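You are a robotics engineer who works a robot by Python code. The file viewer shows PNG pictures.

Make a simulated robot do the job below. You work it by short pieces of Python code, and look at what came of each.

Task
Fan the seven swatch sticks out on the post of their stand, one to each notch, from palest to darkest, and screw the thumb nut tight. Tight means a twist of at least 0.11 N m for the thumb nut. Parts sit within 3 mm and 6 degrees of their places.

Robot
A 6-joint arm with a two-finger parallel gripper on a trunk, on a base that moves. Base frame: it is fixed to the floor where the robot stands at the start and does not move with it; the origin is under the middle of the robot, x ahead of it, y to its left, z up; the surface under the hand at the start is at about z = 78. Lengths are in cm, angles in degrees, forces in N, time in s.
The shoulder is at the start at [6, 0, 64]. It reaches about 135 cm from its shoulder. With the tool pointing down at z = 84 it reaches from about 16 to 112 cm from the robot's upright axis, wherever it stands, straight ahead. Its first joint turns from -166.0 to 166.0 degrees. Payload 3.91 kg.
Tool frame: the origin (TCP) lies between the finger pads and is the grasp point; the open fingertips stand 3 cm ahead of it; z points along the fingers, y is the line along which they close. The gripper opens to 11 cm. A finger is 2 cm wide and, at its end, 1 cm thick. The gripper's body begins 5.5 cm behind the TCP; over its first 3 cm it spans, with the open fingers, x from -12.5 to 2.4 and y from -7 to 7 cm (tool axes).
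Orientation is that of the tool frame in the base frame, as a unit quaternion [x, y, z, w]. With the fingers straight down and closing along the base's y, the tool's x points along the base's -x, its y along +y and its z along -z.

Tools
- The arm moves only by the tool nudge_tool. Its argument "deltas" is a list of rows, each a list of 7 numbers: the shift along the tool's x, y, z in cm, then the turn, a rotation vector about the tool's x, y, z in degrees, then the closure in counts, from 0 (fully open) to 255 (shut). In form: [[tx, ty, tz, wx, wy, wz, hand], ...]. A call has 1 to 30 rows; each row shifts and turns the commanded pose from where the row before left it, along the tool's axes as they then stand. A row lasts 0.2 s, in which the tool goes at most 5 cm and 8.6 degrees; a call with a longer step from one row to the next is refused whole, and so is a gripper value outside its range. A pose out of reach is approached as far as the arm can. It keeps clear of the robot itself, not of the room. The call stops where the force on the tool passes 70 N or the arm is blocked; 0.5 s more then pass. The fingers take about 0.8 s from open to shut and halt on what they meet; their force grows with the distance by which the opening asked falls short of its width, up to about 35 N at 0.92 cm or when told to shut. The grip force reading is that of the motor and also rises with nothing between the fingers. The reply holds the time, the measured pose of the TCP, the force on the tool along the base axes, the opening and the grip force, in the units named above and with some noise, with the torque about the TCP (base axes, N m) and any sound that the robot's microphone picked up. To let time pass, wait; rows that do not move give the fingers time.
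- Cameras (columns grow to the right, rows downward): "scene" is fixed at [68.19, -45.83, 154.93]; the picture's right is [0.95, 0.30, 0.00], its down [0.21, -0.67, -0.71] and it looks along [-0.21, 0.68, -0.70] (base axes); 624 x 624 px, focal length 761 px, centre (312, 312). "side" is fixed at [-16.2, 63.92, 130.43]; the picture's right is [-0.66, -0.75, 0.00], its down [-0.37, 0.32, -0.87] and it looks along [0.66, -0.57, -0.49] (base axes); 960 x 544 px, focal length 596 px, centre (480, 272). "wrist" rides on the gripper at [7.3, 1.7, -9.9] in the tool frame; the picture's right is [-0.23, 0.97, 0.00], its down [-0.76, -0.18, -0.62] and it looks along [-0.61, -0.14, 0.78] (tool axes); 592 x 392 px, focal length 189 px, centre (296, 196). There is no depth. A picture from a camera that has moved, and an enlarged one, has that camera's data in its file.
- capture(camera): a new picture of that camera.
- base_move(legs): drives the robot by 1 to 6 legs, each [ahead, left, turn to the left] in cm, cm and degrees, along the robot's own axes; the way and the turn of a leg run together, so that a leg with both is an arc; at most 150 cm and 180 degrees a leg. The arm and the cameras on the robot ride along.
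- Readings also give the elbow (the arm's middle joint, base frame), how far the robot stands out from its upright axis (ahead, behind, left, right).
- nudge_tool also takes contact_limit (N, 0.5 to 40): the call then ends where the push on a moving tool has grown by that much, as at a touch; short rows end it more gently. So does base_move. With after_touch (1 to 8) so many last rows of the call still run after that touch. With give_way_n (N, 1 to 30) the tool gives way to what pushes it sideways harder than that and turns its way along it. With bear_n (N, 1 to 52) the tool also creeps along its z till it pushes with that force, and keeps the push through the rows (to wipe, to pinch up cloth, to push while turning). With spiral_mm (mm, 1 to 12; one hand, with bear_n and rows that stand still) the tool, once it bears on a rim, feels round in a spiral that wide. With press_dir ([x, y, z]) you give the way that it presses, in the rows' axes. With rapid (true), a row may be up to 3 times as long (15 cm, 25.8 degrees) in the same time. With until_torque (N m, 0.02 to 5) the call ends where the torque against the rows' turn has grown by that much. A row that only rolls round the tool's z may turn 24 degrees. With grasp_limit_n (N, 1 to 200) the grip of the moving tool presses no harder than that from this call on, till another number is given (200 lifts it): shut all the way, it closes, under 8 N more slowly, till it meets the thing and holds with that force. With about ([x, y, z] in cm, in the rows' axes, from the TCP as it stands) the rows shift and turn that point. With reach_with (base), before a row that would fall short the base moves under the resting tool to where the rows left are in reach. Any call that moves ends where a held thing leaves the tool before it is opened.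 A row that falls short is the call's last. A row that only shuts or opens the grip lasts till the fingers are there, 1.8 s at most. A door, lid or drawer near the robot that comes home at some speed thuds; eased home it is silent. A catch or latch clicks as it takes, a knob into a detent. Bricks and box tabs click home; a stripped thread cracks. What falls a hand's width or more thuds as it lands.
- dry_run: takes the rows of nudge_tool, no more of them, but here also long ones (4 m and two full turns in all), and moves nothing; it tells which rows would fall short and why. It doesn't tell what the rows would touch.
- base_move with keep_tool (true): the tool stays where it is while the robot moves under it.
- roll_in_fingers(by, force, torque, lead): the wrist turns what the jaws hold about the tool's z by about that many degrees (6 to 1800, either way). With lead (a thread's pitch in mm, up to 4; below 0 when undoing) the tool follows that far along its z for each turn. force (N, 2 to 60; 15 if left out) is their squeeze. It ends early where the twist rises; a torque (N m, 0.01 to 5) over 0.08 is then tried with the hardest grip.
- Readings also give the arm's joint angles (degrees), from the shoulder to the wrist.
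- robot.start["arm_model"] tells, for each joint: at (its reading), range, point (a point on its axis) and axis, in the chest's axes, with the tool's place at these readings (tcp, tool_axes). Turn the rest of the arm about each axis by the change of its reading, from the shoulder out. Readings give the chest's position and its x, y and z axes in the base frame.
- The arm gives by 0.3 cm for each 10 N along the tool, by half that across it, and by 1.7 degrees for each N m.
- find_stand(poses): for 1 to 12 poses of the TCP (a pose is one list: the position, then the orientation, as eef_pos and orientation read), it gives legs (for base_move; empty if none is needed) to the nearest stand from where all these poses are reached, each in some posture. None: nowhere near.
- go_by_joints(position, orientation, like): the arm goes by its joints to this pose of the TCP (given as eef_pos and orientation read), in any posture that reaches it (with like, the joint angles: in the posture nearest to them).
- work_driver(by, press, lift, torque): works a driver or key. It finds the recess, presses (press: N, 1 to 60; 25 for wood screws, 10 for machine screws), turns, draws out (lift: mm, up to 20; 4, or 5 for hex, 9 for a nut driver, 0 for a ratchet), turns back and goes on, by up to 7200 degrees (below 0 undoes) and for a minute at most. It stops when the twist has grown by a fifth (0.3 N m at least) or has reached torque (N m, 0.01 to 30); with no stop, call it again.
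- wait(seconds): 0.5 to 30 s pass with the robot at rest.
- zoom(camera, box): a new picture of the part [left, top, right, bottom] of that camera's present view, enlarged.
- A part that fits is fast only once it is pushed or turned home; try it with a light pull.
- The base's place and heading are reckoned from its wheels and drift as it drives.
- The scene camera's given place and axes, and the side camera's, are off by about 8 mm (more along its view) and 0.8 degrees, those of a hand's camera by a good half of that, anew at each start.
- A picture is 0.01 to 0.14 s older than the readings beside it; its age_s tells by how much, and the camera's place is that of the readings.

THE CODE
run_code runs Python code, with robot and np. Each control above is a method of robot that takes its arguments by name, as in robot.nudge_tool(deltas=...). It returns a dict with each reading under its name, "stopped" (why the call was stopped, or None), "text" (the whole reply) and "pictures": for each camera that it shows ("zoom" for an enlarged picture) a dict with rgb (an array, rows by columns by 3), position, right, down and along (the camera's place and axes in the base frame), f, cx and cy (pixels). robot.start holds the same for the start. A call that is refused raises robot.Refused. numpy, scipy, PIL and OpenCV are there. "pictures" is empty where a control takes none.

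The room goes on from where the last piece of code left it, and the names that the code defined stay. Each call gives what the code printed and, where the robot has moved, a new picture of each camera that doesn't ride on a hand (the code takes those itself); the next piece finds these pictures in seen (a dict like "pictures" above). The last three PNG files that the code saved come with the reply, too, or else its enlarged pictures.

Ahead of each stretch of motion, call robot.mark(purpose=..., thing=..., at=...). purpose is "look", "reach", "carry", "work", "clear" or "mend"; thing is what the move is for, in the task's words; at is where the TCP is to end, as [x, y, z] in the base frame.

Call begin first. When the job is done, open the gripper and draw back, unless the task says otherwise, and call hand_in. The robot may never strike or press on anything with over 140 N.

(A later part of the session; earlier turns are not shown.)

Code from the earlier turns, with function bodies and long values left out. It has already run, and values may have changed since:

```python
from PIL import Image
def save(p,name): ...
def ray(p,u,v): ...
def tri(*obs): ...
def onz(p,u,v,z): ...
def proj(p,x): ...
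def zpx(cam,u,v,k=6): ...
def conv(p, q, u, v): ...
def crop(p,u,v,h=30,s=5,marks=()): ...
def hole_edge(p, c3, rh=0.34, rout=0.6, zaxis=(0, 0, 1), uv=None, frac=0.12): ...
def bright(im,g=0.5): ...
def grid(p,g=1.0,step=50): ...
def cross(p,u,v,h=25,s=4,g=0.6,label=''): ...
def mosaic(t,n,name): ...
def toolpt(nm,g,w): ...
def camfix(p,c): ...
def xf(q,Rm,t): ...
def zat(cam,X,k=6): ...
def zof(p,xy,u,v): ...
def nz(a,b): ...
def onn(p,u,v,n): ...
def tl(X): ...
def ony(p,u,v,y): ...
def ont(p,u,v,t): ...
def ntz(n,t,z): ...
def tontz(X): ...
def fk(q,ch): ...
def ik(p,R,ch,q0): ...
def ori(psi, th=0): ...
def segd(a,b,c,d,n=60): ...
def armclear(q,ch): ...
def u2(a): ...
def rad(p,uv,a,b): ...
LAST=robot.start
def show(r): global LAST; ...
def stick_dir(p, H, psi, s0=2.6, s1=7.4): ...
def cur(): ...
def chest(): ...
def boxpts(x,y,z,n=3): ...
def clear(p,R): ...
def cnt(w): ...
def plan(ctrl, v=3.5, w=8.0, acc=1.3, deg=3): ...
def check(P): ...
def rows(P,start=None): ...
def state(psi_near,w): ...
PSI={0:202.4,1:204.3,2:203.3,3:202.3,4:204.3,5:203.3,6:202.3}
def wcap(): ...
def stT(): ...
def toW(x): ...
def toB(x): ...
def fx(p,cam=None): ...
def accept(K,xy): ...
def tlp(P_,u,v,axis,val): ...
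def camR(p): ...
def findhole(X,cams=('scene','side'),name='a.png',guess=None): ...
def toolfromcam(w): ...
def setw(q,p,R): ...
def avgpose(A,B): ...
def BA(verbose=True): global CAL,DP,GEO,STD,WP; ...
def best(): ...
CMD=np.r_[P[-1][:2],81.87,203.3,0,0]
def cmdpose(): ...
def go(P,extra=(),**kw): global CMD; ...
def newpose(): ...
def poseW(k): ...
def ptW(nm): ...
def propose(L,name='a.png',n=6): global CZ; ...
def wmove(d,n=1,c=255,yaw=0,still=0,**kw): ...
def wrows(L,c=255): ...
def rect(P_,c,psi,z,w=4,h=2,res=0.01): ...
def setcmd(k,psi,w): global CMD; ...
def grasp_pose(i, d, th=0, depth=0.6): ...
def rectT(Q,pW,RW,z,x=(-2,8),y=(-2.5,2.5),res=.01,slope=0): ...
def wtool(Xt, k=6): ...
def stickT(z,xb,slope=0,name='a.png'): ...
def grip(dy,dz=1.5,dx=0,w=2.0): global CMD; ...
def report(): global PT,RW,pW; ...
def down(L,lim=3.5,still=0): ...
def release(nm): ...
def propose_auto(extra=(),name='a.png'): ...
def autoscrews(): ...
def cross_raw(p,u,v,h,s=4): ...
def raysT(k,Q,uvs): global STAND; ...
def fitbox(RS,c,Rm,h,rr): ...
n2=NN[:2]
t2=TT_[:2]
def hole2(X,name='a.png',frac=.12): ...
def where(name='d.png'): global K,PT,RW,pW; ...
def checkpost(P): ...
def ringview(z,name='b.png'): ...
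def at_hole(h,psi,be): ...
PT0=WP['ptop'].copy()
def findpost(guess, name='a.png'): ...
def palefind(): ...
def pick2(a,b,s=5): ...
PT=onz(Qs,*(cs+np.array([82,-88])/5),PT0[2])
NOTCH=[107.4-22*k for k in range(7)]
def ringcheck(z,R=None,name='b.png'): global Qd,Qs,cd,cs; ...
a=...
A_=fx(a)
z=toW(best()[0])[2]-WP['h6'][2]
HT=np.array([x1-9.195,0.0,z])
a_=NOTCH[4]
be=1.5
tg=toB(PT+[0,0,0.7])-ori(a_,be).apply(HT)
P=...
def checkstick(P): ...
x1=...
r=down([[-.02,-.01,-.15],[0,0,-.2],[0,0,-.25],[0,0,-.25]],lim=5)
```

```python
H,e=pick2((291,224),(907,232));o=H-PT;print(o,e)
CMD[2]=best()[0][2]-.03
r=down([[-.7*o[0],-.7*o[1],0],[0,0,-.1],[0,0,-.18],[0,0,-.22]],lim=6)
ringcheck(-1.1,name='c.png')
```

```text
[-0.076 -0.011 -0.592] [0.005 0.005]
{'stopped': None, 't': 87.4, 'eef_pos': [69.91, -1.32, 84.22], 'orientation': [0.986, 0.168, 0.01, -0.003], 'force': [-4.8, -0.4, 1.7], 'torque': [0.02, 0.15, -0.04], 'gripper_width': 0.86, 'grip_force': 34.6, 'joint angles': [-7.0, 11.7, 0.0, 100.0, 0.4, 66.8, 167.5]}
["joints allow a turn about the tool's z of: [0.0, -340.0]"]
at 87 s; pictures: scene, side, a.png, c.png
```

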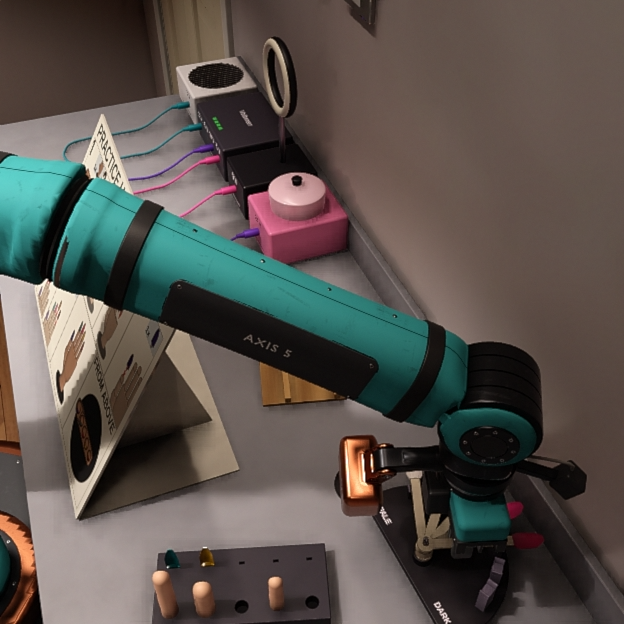

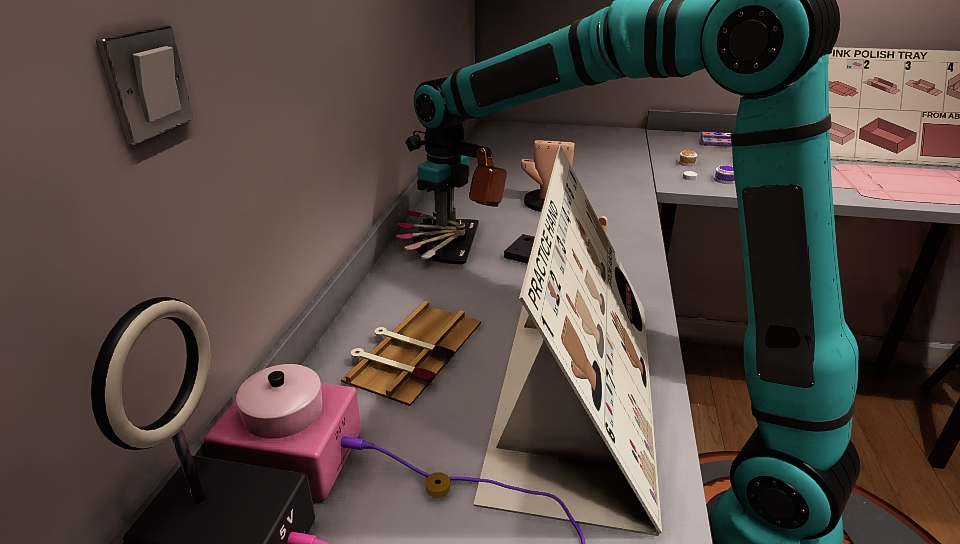

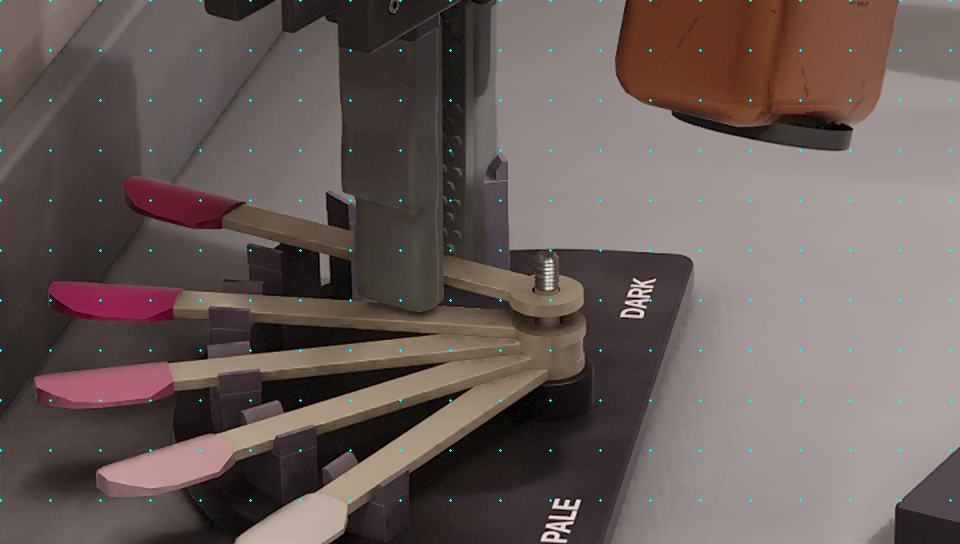

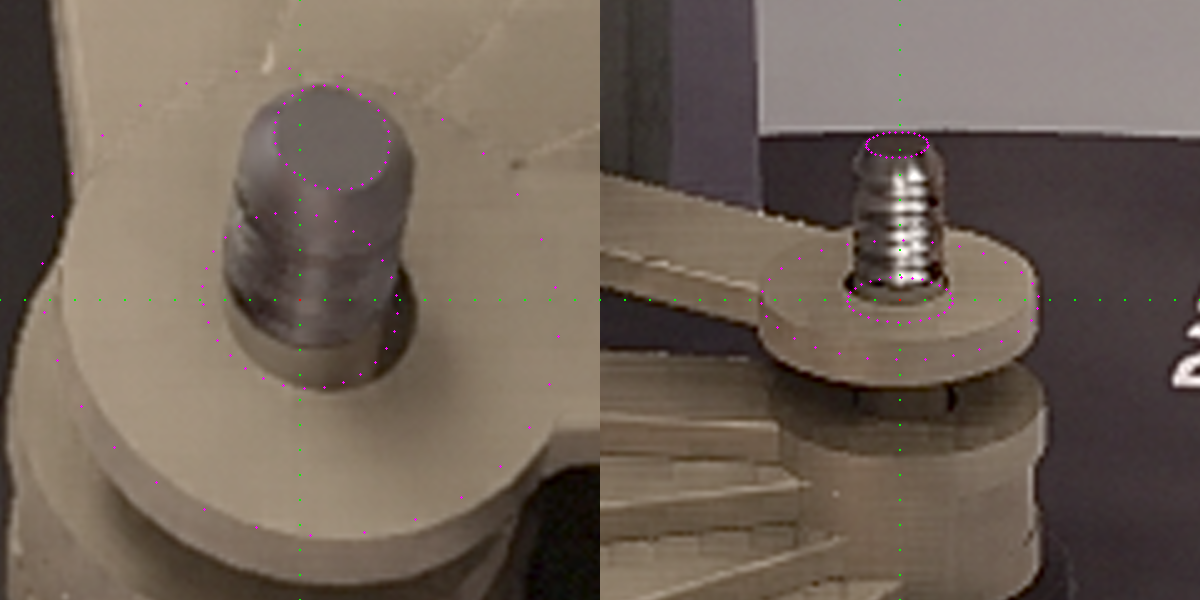

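```python
release('fifth (crimson) swatch stick')
g=grasp_pose(1,4.9);ps_=PSI[1];h=g+u2(ps_)*.4
P=plan([CMD,CMD+np.r_[-n2*.3,3.5,0,0,0],np.r_[CMD[:2]-n2*3-t2*3,89,36,0,2],np.r_[h[:2]-n2*1.5,88.5,ps_,0,2],np.r_[h[:2],86,ps_,0,2],np.r_[h+[0,0,1.5],ps_,0,2]])
if check(P)>1 and checkpost(P)>1:
    robot.mark(purpose='reach',thing='sixth (maroon) swatch stick',at=list(g));r=go(P)
    p,R=best();z=toW(p)[2]-WP['h1'][2];print(z,R.as_euler('ZYX',degrees=True));m,x1=stickT(z,3.9)
    a=zat('scene',PT+[4,4,-2],3.5);Image.fromarray(grid(a,.6)).save('c.png')
```

```text
{'stopped': None, 't': 88.5, 'eef_pos': [69.91, -1.32, 84.25], 'orientation': [0.986, 0.168, 0.009, -0.002], 'force': [0.5, -0.5, 0.2], 'torque': [0.0, 0.01, -0.03], 'gripper_width': 1.96, 'grip_force': 0.1, 'joint angles': [-7.0, 11.7, 0.0, 100.0, 0.3, 67.0, 167.6]}
['mean force: [-0.66, 0.11, 0.21]', "joints allow a turn about the tool's z of: [0.0, -340.0]"]
27 rows; clear {'wall': 1.6, 'skirt': 3.1, 'pot': 6.5, 'fingers': 6.0, 'forearm': 4.1} J [-44.  -1.  99.  -0.  65.  20.] [ -7.  12. 114.   0.  71. 167.]
post clear 1.91
{'stopped': None, 't': 94.4, 'eef_pos': [41.91, 30.04, 83.66], 'orientation': [-0.209, 0.978, -0.001, 0.001], 'force': [-1.2, -0.1, 0.6], 'torque': [0.01, 0.0, 0.02], 'gripper_width': 1.96, 'grip_force': 0.2, 'joint angles': [-44.2, 1.1, 0.0, 113.9, -0.2, 64.8, 20.2]}
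["joints allow a turn about the tool's z of: [150.0, -190.0]"]
cmd [ 41.91   30.014  83.531 204.3     0.      2.   ] meas-cmd [-0.     0.026  0.129]
3.975073612395022 [-155.885    0.119 -179.872]
width 0.990 y0 -0.019 yaw -0.37 nail base 3.850 -> hole x -5.345
at 94 s; pictures: scene, side, b.png, a.png, c.png
```

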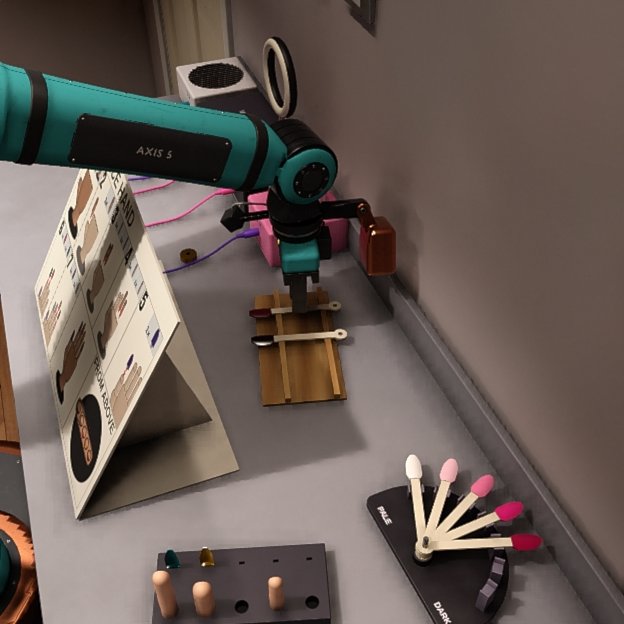

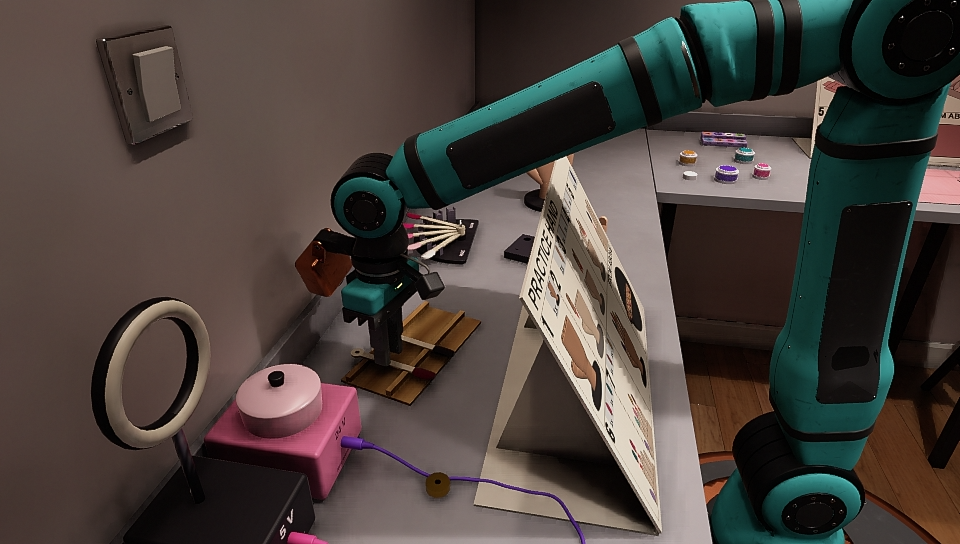

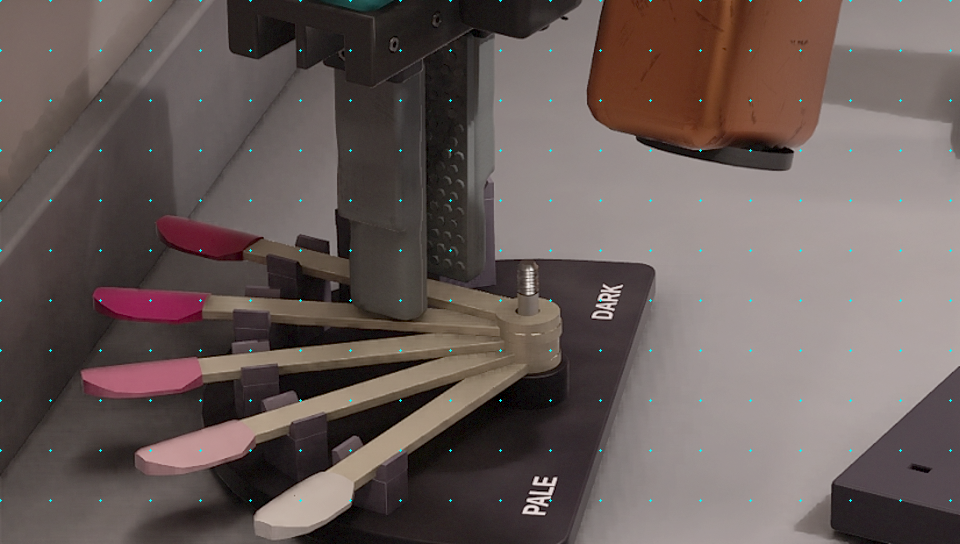

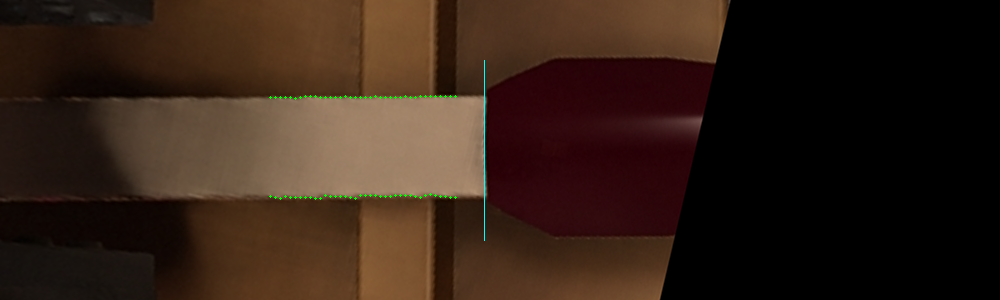

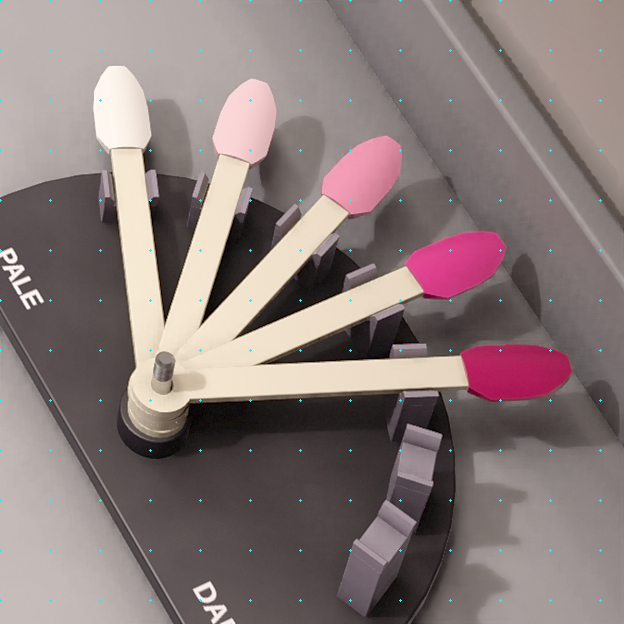

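```python
grip(-.03,1.5,dx=-.35)
z=toW(best()[0])[2]-WP['h1'][2];print(z);m,x1=stickT(z,4.2,name='b.png')
HT=np.array([x1-9.195,0.0,z]);a_=356.5;be=2
tg=toB(PT+[0,0,0.7])-ori(a_,be).apply(HT)
P=plan([CMD,CMD+np.r_[-n2*.7,3.5,0,0,0],np.r_[CMD[:2]+t2*5-n2*3.5,88.5,218,0,0],np.r_[tg[:2]-n2*1.5-t2*1.5,88.5,a_-6,be,0],np.r_[tg,a_,be,0]])
d_=robot.dry_run(deltas=rows(P,cmdpose()))['text'];print(d_)
if .75<LAST['gripper_width']<1.05 and check(P)>.9 and checkstick(P)>.6 and 'every row' in d_:
    robot.mark(purpose='carry',thing='sixth (maroon) swatch stick',at=[tg[0],tg[1],84.6])
    r=go(P,extra=[[0,0,0,0,0,0,255]])
    p,R=best();H=hole2(toW(p+R.apply(HT)));m,x1=stickT(z,x1,name='b.png')
```

```text
{'stopped': None, 't': 95.7, 'eef_pos': [42.01, 30.19, 82.15], 'orientation': [-0.209, 0.978, -0.002, 0.001], 'force': [-0.5, -0.3, 0.0], 'torque': [0.03, 0.0, 0.02], 'gripper_width': 0.88, 'grip_force': 35.4, 'joint angles': [-44.2, 1.9, 0.0, 114.6, -0.3, 63.3, 20.2]}
['mean force: [0.12, -0.4, 0.0]', "joints allow a turn about the tool's z of: [150.0, -190.0]"]
meas-cmd [-0.249 -0.048  0.088]
2.488386596319998
width 0.990 y0 0.001 yaw -0.29 nail base 4.110 -> hole x -5.085
every row is in reach
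22 rows; clear {'wall': 1.4, 'skirt': 2.4, 'pink': 6.9, 'pot': 6.6, 'forearm': 3.8} J [ -44.   -1.   97.   -1.   64. -170.] [ -6.  13. 114.   0.  70.  20.]
stick to upstand 3.78
{'stopped': None, 't': 100.6, 'eef_pos': [71.36, -2.86, 86.32], 'orientation': [0.999, -0.031, 0.017, 0.0], 'force': [0.0, -0.4, -0.9], 'torque': [-0.06, 0.01, -0.02], 'gripper_width': 0.88, 'grip_force': 34.8, 'joint angles': [-5.9, 12.1, 0.0, 97.3, -0.2, 68.4, -170.5]}
["joints allow a turn about the tool's z of: [340.0, 0.0]"]
cmd [ 71.455  -2.897  86.312 356.5     2.      0.   ] meas-cmd [-0.095  0.037  0.008]
hole-post [-0.055 -0.005  0.671] [0.005 0.005]
width 1.040 y0 0.075 yaw -1.95 nail base 4.100 -> hole x -5.095
at 101 s; pictures: scene, side, a.png, b.png
```

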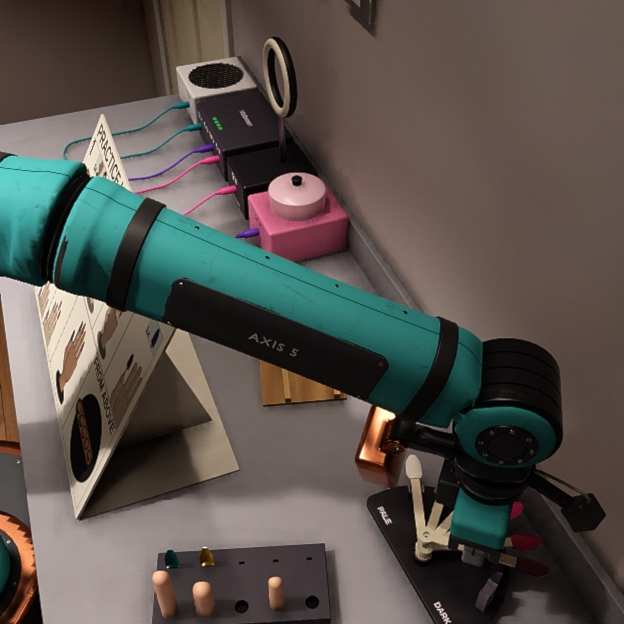

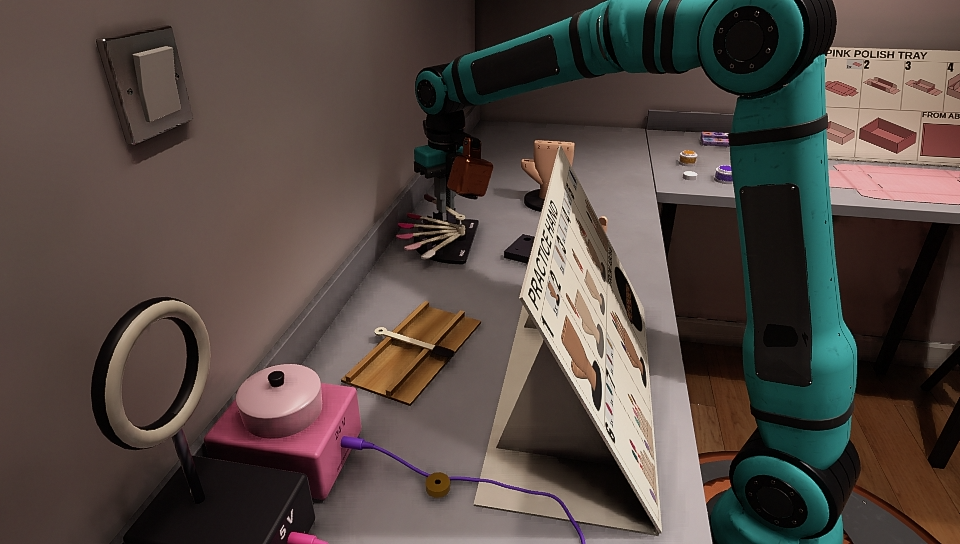

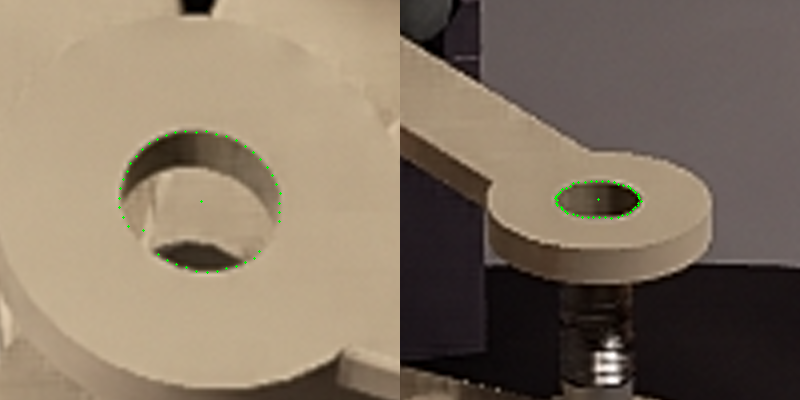

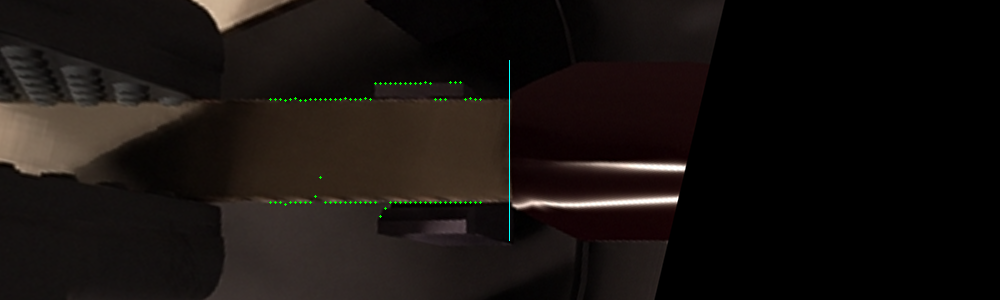

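```python
r=down([[.025,0.0,-.2],[0,0,-.3],[0,0,-.35],[0,0,-.3],[0,0,-.25],[0,0,-.27]],lim=4)
ringcheck(-1.0,name='c.png')
```

```text
{'stopped': None, 't': 102.5, 'eef_pos': [71.52, -2.92, 84.65], 'orientation': [0.999, -0.031, 0.017, 0.0], 'force': [-0.6, -0.3, -0.4], 'torque': [-0.02, -0.02, 0.01], 'gripper_width': 0.88, 'grip_force': 34.9, 'joint angles': [-5.9, 12.7, 0.0, 98.3, -0.3, 66.8, -170.5]}
["joints allow a turn about the tool's z of: [340.0, 0.0]"]
at 102 s; pictures: scene, side, a.png, c.png
```

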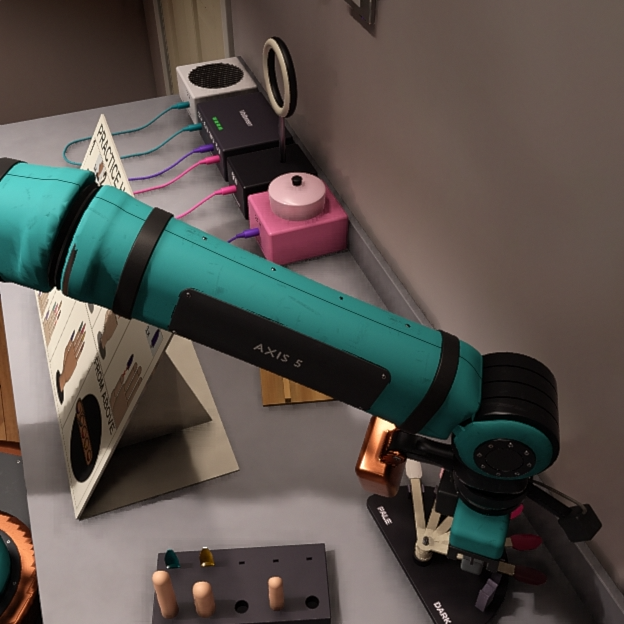

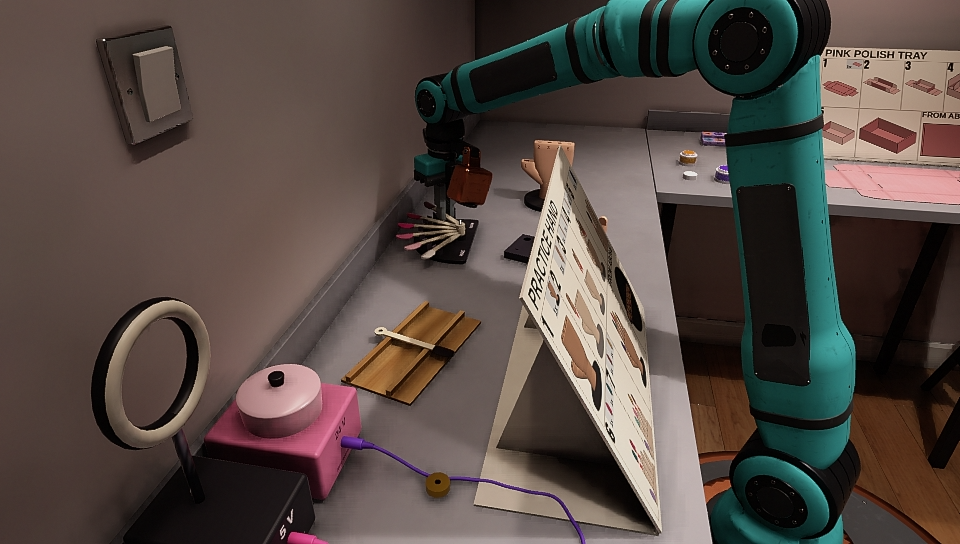

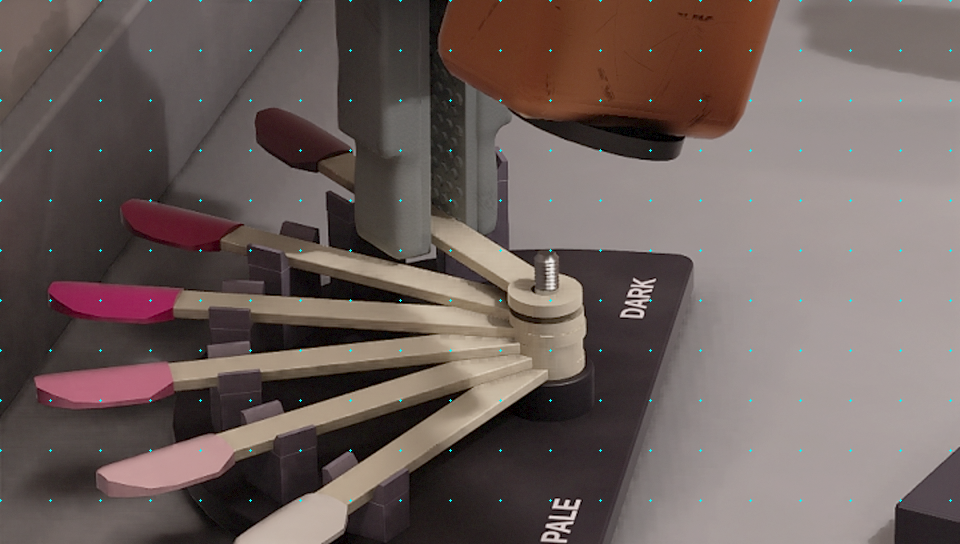

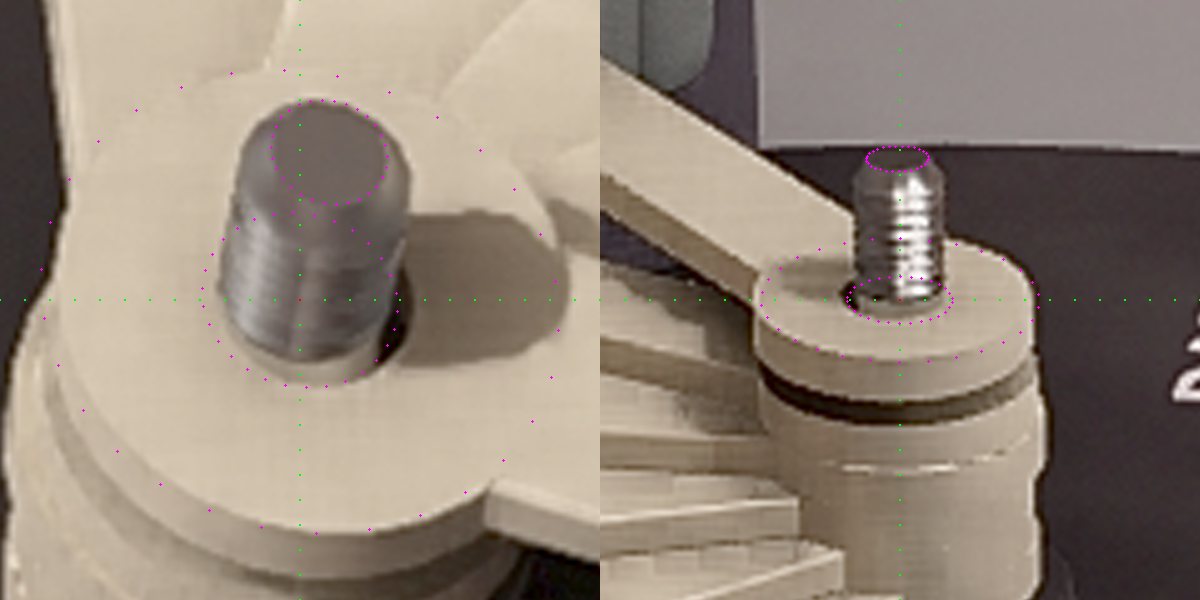

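```python
release('sixth (maroon) swatch stick')
g=grasp_pose(3,3.7);ps_=PSI[3];h=g+u2(ps_)*.2
P=plan([CMD,CMD+np.r_[-n2*.3,3.5,0,0,0],np.r_[CMD[:2]-n2*3-t2*3,89,342,1,2],np.r_[h[:2]-n2*3+t2*2,88.5,ps_+6,0,2],np.r_[h[:2],86,ps_,0,2],np.r_[h+[0,0,1.5],ps_,0,2]])
if check(P)>1 and checkpost(P)>1:
    robot.mark(purpose='reach',thing='darkest (black) swatch stick',at=list(g));r=go(P)
    p,R=best();z=toW(p)[2]-WP['h3'][2];print(z,R.as_euler('ZYX',degrees=True));m,x1=stickT(z,5.3)
    a=zat('scene',PT+[4,3,-2],3.5);Image.fromarray(grid(a,.6)).save('c.png')
```

```text
{'stopped': None, 't': 103.0, 'eef_pos': [71.51, -2.92, 84.7], 'orientation': [0.999, -0.031, 0.017, 0.001], 'force': [0.0, -0.1, -0.1], 'torque': [0.01, 0.0, -0.02], 'gripper_width': 1.96, 'grip_force': 0.0, 'joint angles': [-5.9, 12.7, 0.0, 98.3, -0.3, 67.0, -170.5]}
['mean force: [-0.39, -0.1, 0.4]', "joints allow a turn about the tool's z of: [340.0, 0.0]"]
23 rows; clear {'wall': 1.7, 'skirt': 3.1, 'forearm': 4.0} J [ -38.   -2.   97.   -1.   65. -170.] [ -6.  13. 114.  -0.  71.  16.]
post clear 2.44
{'stopped': None, 't': 108.1, 'eef_pos': [45.12, 25.46, 83.56], 'orientation': [-0.194, 0.981, -0.001, -0.001], 'force': [-0.3, -0.4, -0.1], 'torque': [-0.02, 0.01, -0.01], 'gripper_width': 1.96, 'grip_force': 0.1, 'joint angles': [-38.6, 0.8, 0.0, 114.2, -0.1, 64.9, 16.3]}
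["joints allow a turn about the tool's z of: [150.0, -180.0]"]
cmd [ 45.431  25.382  83.531 202.3     0.      2.   ] meas-cmd [-0.311  0.078  0.029]
3.8728273246109666 [-157.578   -0.093 -179.871]
width 0.990 y0 -0.236 yaw -0.04 nail base 5.170 -> hole x -4.025
at 108 s; pictures: scene, side, b.png, a.png, c.png
```

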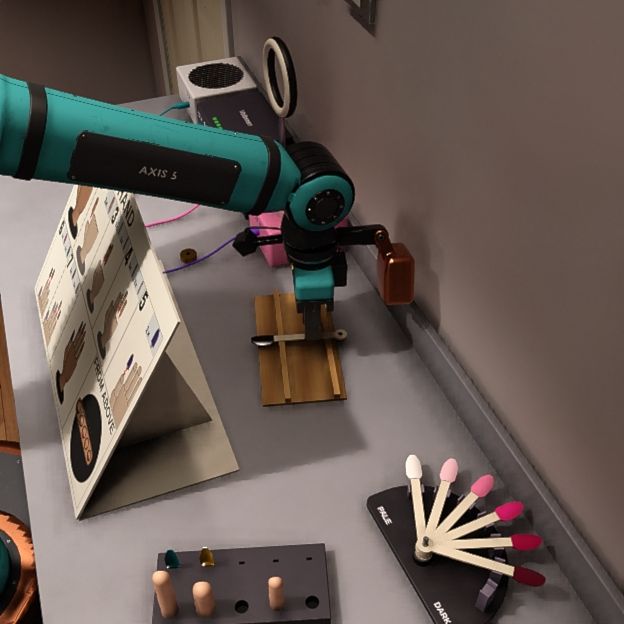

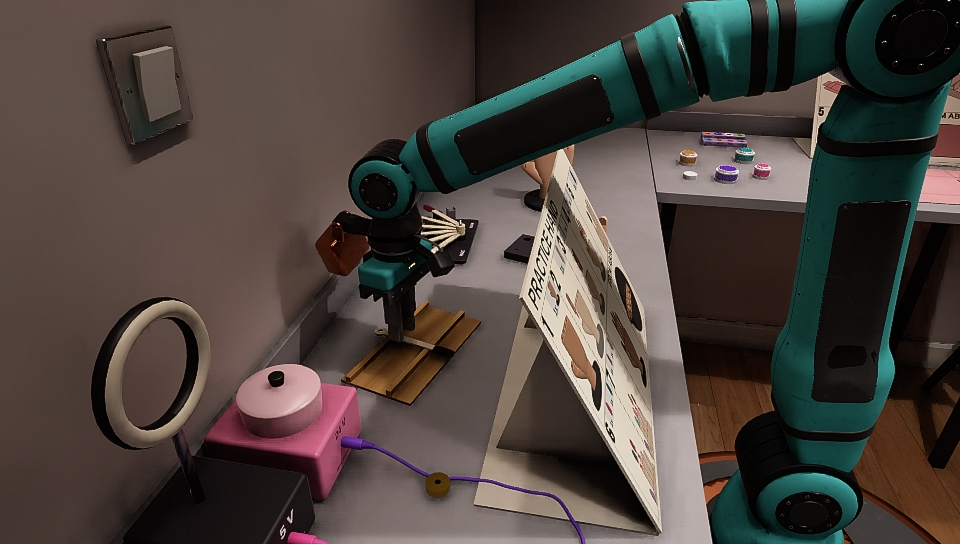

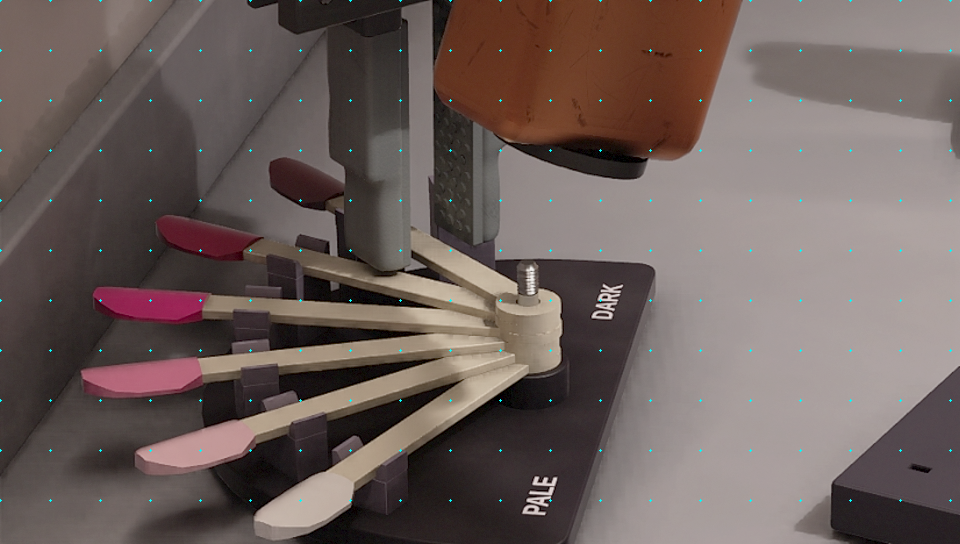

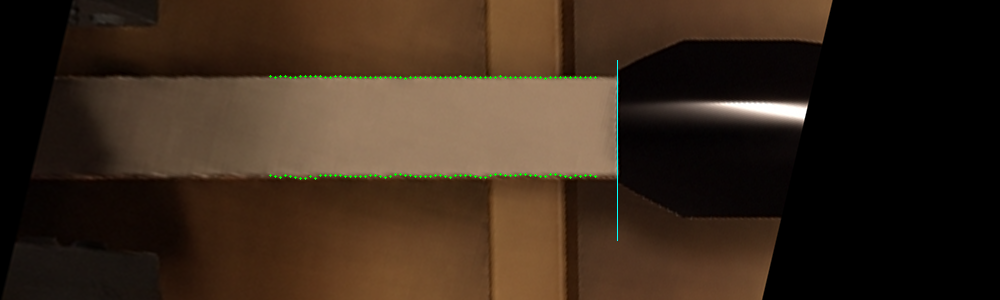

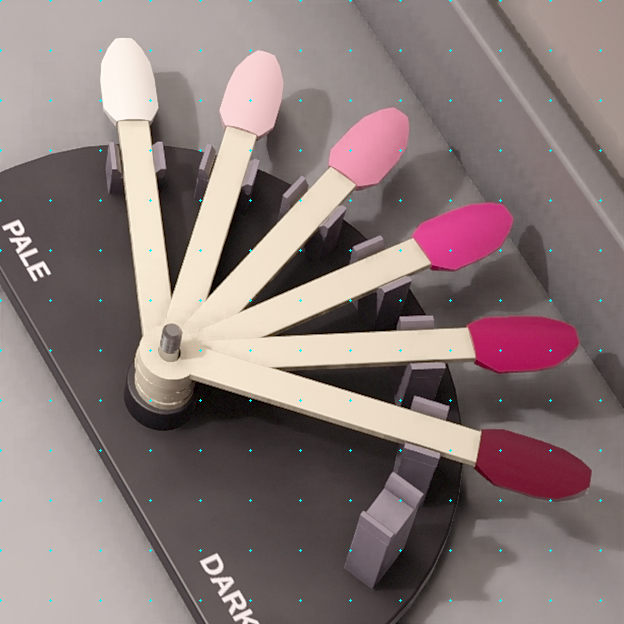

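```python
grip(-.19,1.45,dx=-.2)
z=toW(best()[0])[2]-WP['h3'][2];print(z);m,x1=stickT(z,5.4,name='b.png')
HT=np.array([x1-9.195,0.0,z]);a_=335.3;be=2
tg=toB(PT+[0,0,0.7])-ori(a_,be).apply(HT)
P=plan([CMD,CMD+np.r_[-n2*.7,3.5,0,0,0],np.r_[CMD[:2]+t2*4-n2*3.5,88.5,218,0,0],np.r_[tg[:2]-n2*1-t2*1.5,88.7,a_-6,be,0],np.r_[tg,a_,be,0]])
if .75<LAST['gripper_width']<1.05 and check(P)>.9 and checkstick(P)>.6:
    robot.mark(purpose='carry',thing='darkest (black) swatch stick',at=[tg[0],tg[1],84.9])
    r=go(P,extra=[[0,0,0,0,0,0,255]])
    p,R=best();H=hole2(toW(p+R.apply(HT)));m,x1=stickT(z,x1,name='b.png')
```

```text
{'stopped': None, 't': 109.8, 'eef_pos': [45.57, 25.43, 82.12], 'orientation': [-0.196, 0.981, -0.001, -0.001], 'force': [0.6, 0.4, -0.4], 'torque': [-0.01, 0.05, 0.02], 'gripper_width': 0.88, 'grip_force': 35.0, 'joint angles': [-38.3, 1.5, 0.0, 115.0, -0.1, 63.5, 15.9]}
['mean force: [0.01, 0.13, -0.07]', "joints allow a turn about the tool's z of: [150.0, -180.0]"]
meas-cmd [-0.037  0.134  0.023]
2.4727883102099497
width 0.990 y0 -0.002 yaw -0.07 nail base 5.470 -> hole x -3.725
20 rows; clear {'wall': 1.7, 'skirt': 2.5, 'forearm': 3.7} J [ -38.   -1.   99.   -1.   64. -150.] [ -5.  11. 115.   0.  70.  16.]
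stick to upstand 7.4
{'stopped': None, 't': 114.5, 'eef_pos': [69.57, -3.75, 86.38], 'orientation': [0.977, -0.213, 0.017, 0.004], 'force': [0.6, 0.4, -0.4], 'torque': [-0.03, -0.01, 0.0], 'gripper_width': 0.88, 'grip_force': 35.2, 'joint angles': [-5.4, 10.5, 0.0, 99.4, -1.1, 68.1, -149.6]}
["joints allow a turn about the tool's z of: [320.0, -20.0]"]
cmd [ 69.773  -4.111  86.249 335.3     2.      0.   ] meas-cmd [-0.203  0.361  0.131]
code53:7: RuntimeWarning: invalid value encountered in sqrt
  D=E-x[:2];return (np.sqrt(x[2]*D[:,0]**2+x[3]*D[:,1]**2+x[4]*D[:,0]*D[:,1])-1)*8
hole-post [0.517 1.938 2.067] [1.979 1.979]
width 1.030 y0 0.000 yaw 0.12 nail base 5.460 -> hole x -3.735
at 115 s; pictures: scene, side, a.png, b.png
```

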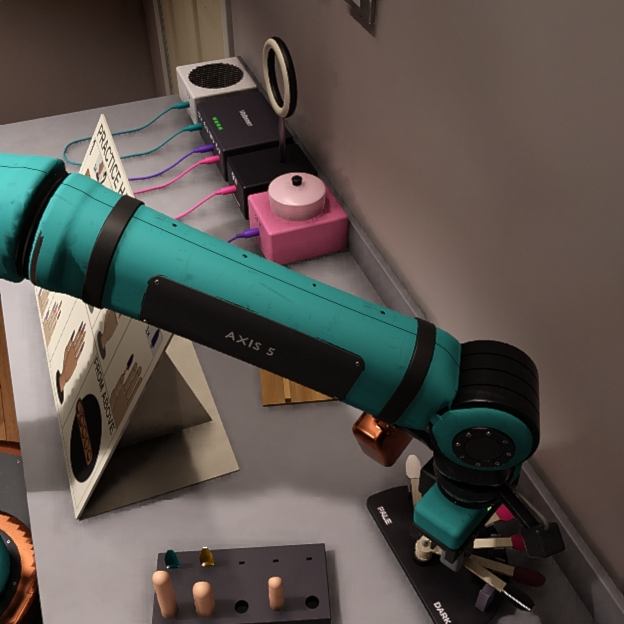

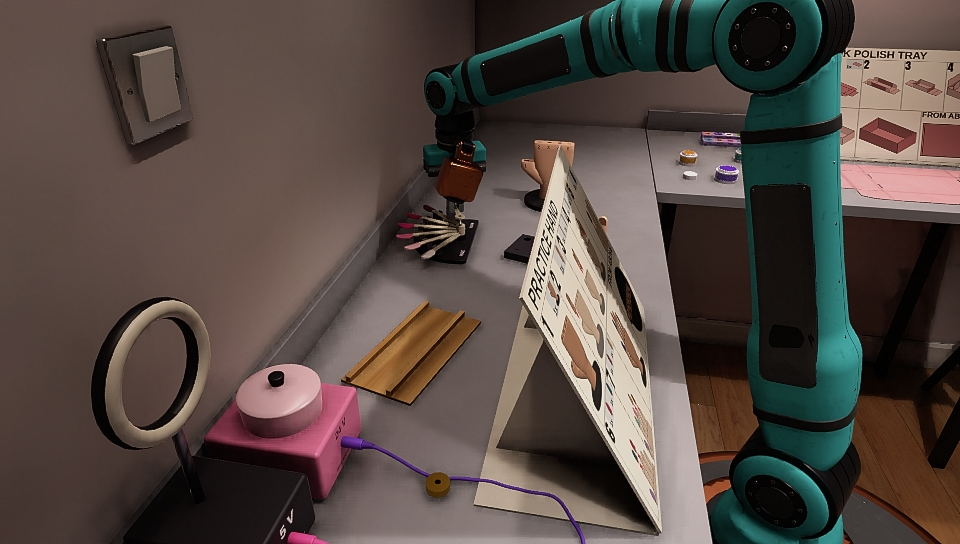

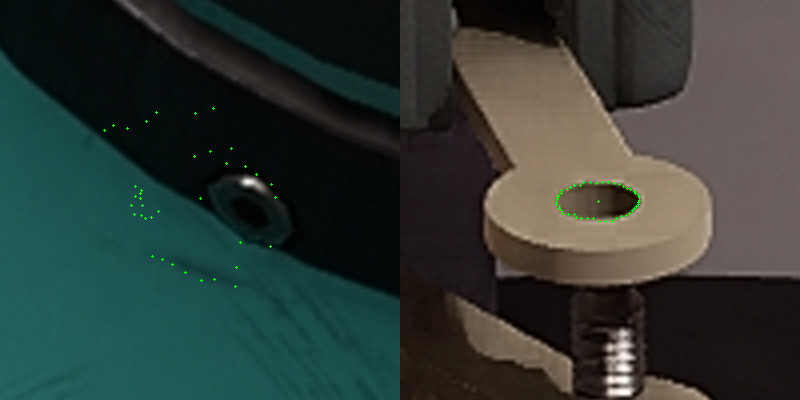

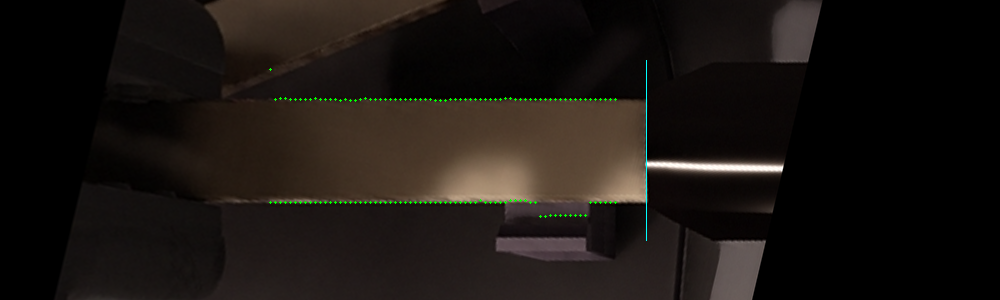

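```python
K=newpose();propose_auto()
p,R=best();nb=toW(p+R.apply(HT+[9.195,0,0]));qn=zat('scene',nb);Qn=fx(qn);cn=proj(Qn,nb)
qr=zat('scene',PT+[0,0,.7]);Qr=fx(qr);cr=proj(Qr,PT+[0,0,.7])
Image.fromarray(np.hstack([cross(qn,*cn,h=60,s=5),cross(qr,*cr,h=100,s=3)])).save('b.png')
```

```text
at 115 s; pictures: a.png, b.png
```

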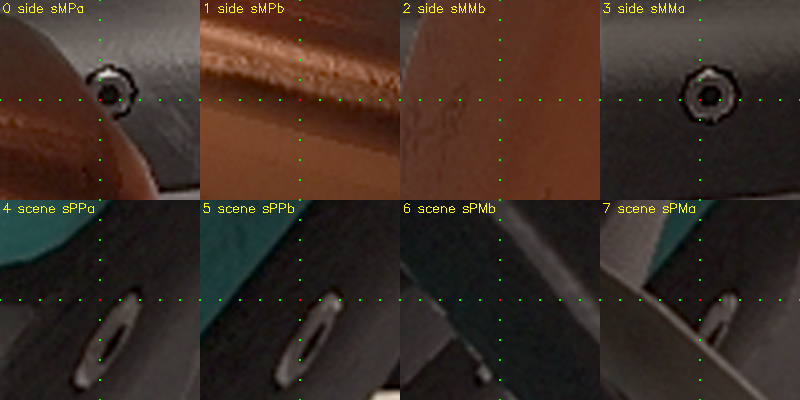

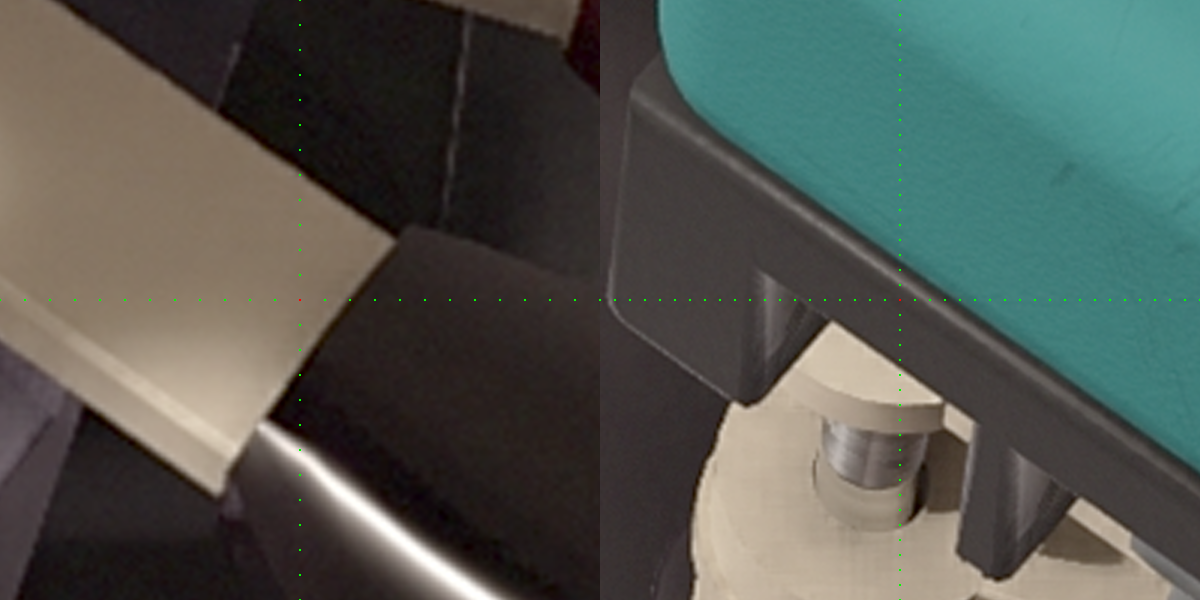

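```python
accept(K,{0:(109,95),3:(710,96),4:(113,342),5:(313,341)})
BA(False);dP=WP['ptop']-PT0;print(dP);PT=PT+dP;PT0=WP['ptop'].copy();PALE0=WP['pale'].copy()
pW,RW=poseW(K);Hp=pW+RW.apply(HT);print('true-cmd',toB(pW)-CMD[:3],'pred',Hp-PT)
Hs,_=findhole(Hp,cams=('side',));q=fx(zat('side',Hs));uv=proj(q,Hs)
for dz in(-.05,0,.05): x=tlp(q,*uv,2,HT[2]+dz);print('side ray',x,'off',pW+RW.apply(x)-PT)
Qn=fx(qn)
for dz in(-.05,0,.05): print([tlp(Qn,*(cn+(np.array(uv)-300)/5),2,HT[2]+dz)-[9.195,0,0] for uv in((397,237),(233,460))])
Qr=fx(qr);print([np.linalg.norm((tlp(Qr,*(cr+(np.array(uv)-[900,300])/3),2,HT[2])-HT)) for uv in((800,368),(870,400),(940,402))])
```

```text
[-0.019  0.024 -0.001]
true-cmd [-0.09   0.171  0.057] pred [-0.084  0.16   0.759]
side [66.48  -2.705 83.706] 0.348
side ray [-3.689  0.016  2.423] off [-0.059  0.132  0.81 ]
side ray [-3.59   0.041  2.473] off [0.022 0.066 0.763]
side ray [-3.49   0.066  2.523] off [0.104 0.001 0.717]
[array([-3.717, -0.483,  2.423]), array([-3.711,  0.533,  2.423])]
[array([-3.726, -0.511,  2.473]), array([-3.719,  0.506,  2.473])]
[array([-3.734, -0.539,  2.523]), array([-3.728,  0.478,  2.523])]
[np.float64(0.8731305213391786), np.float64(0.8777390513215777), np.float64(0.8879615870998737)]
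at 115 s; pictures: a.png
```

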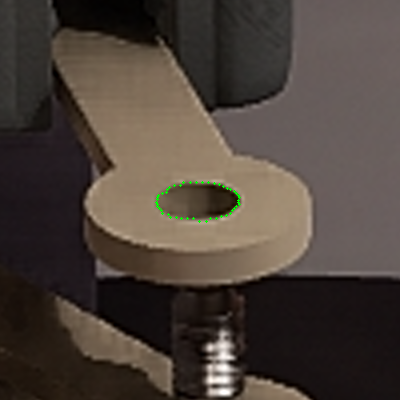

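```python
HT=np.array([-3.72,.01,2.41])
hA=CMD[:3]+ori(CMD[3],CMD[4]).apply(HT)
P=np.array([at_hole(hA+[.045,-.11,-dz],CMD[3],b_) for dz,b_ in((.15,3.3),(.35,4),(.55,4),(.8,4),(1.05,4))])
r=go(P,contact_limit=4)
def where2(manual=None):
    global K,PT,PT0,pW,RW
    if manual is None: K=newpose();propose_auto(name='a.png')
    accept(K,manual or autoscrews());BA(False);PT=PT+WP['ptop']-PT0;PT0=WP['ptop'].copy();pW,RW=poseW(K)
    Hp=pW+RW.apply(HT);print('true-cmd',toB(pW)-CMD[:3],'top',Hp-PT,'bottom',Hp+RW.apply([0,0,.31])-PT);ringcheck((Hp-PT)[2])
where2()
```

```text
{'stopped': None, 't': 116.5, 'eef_pos': [69.61, -4.1, 85.48], 'orientation': [0.976, -0.214, 0.034, 0.004], 'force': [0.1, -0.2, -0.7], 'torque': [0.01, 0.01, -0.02], 'gripper_width': 0.88, 'grip_force': 34.9, 'joint angles': [-5.4, 10.2, 0.0, 100.8, -1.9, 65.3, -149.1]}
["joints allow a turn about the tool's z of: [320.0, -20.0]"]
cmd [ 69.735  -4.183  85.324 335.3     4.      0.   ] meas-cmd [-0.125  0.083  0.156]
{0: (np.int64(99), np.int64(99)), 3: (np.int64(98), np.int64(102)), 4: (np.int64(103), np.int64(94)), 5: (np.int64(102), np.int64(96))}
true-cmd [-0.045  0.037  0.077] top [ 0.004 -0.081 -0.2  ] bottom [ 0.024 -0.088 -0.51 ]
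at 117 s; pictures: scene, side, a.png, b.png
```

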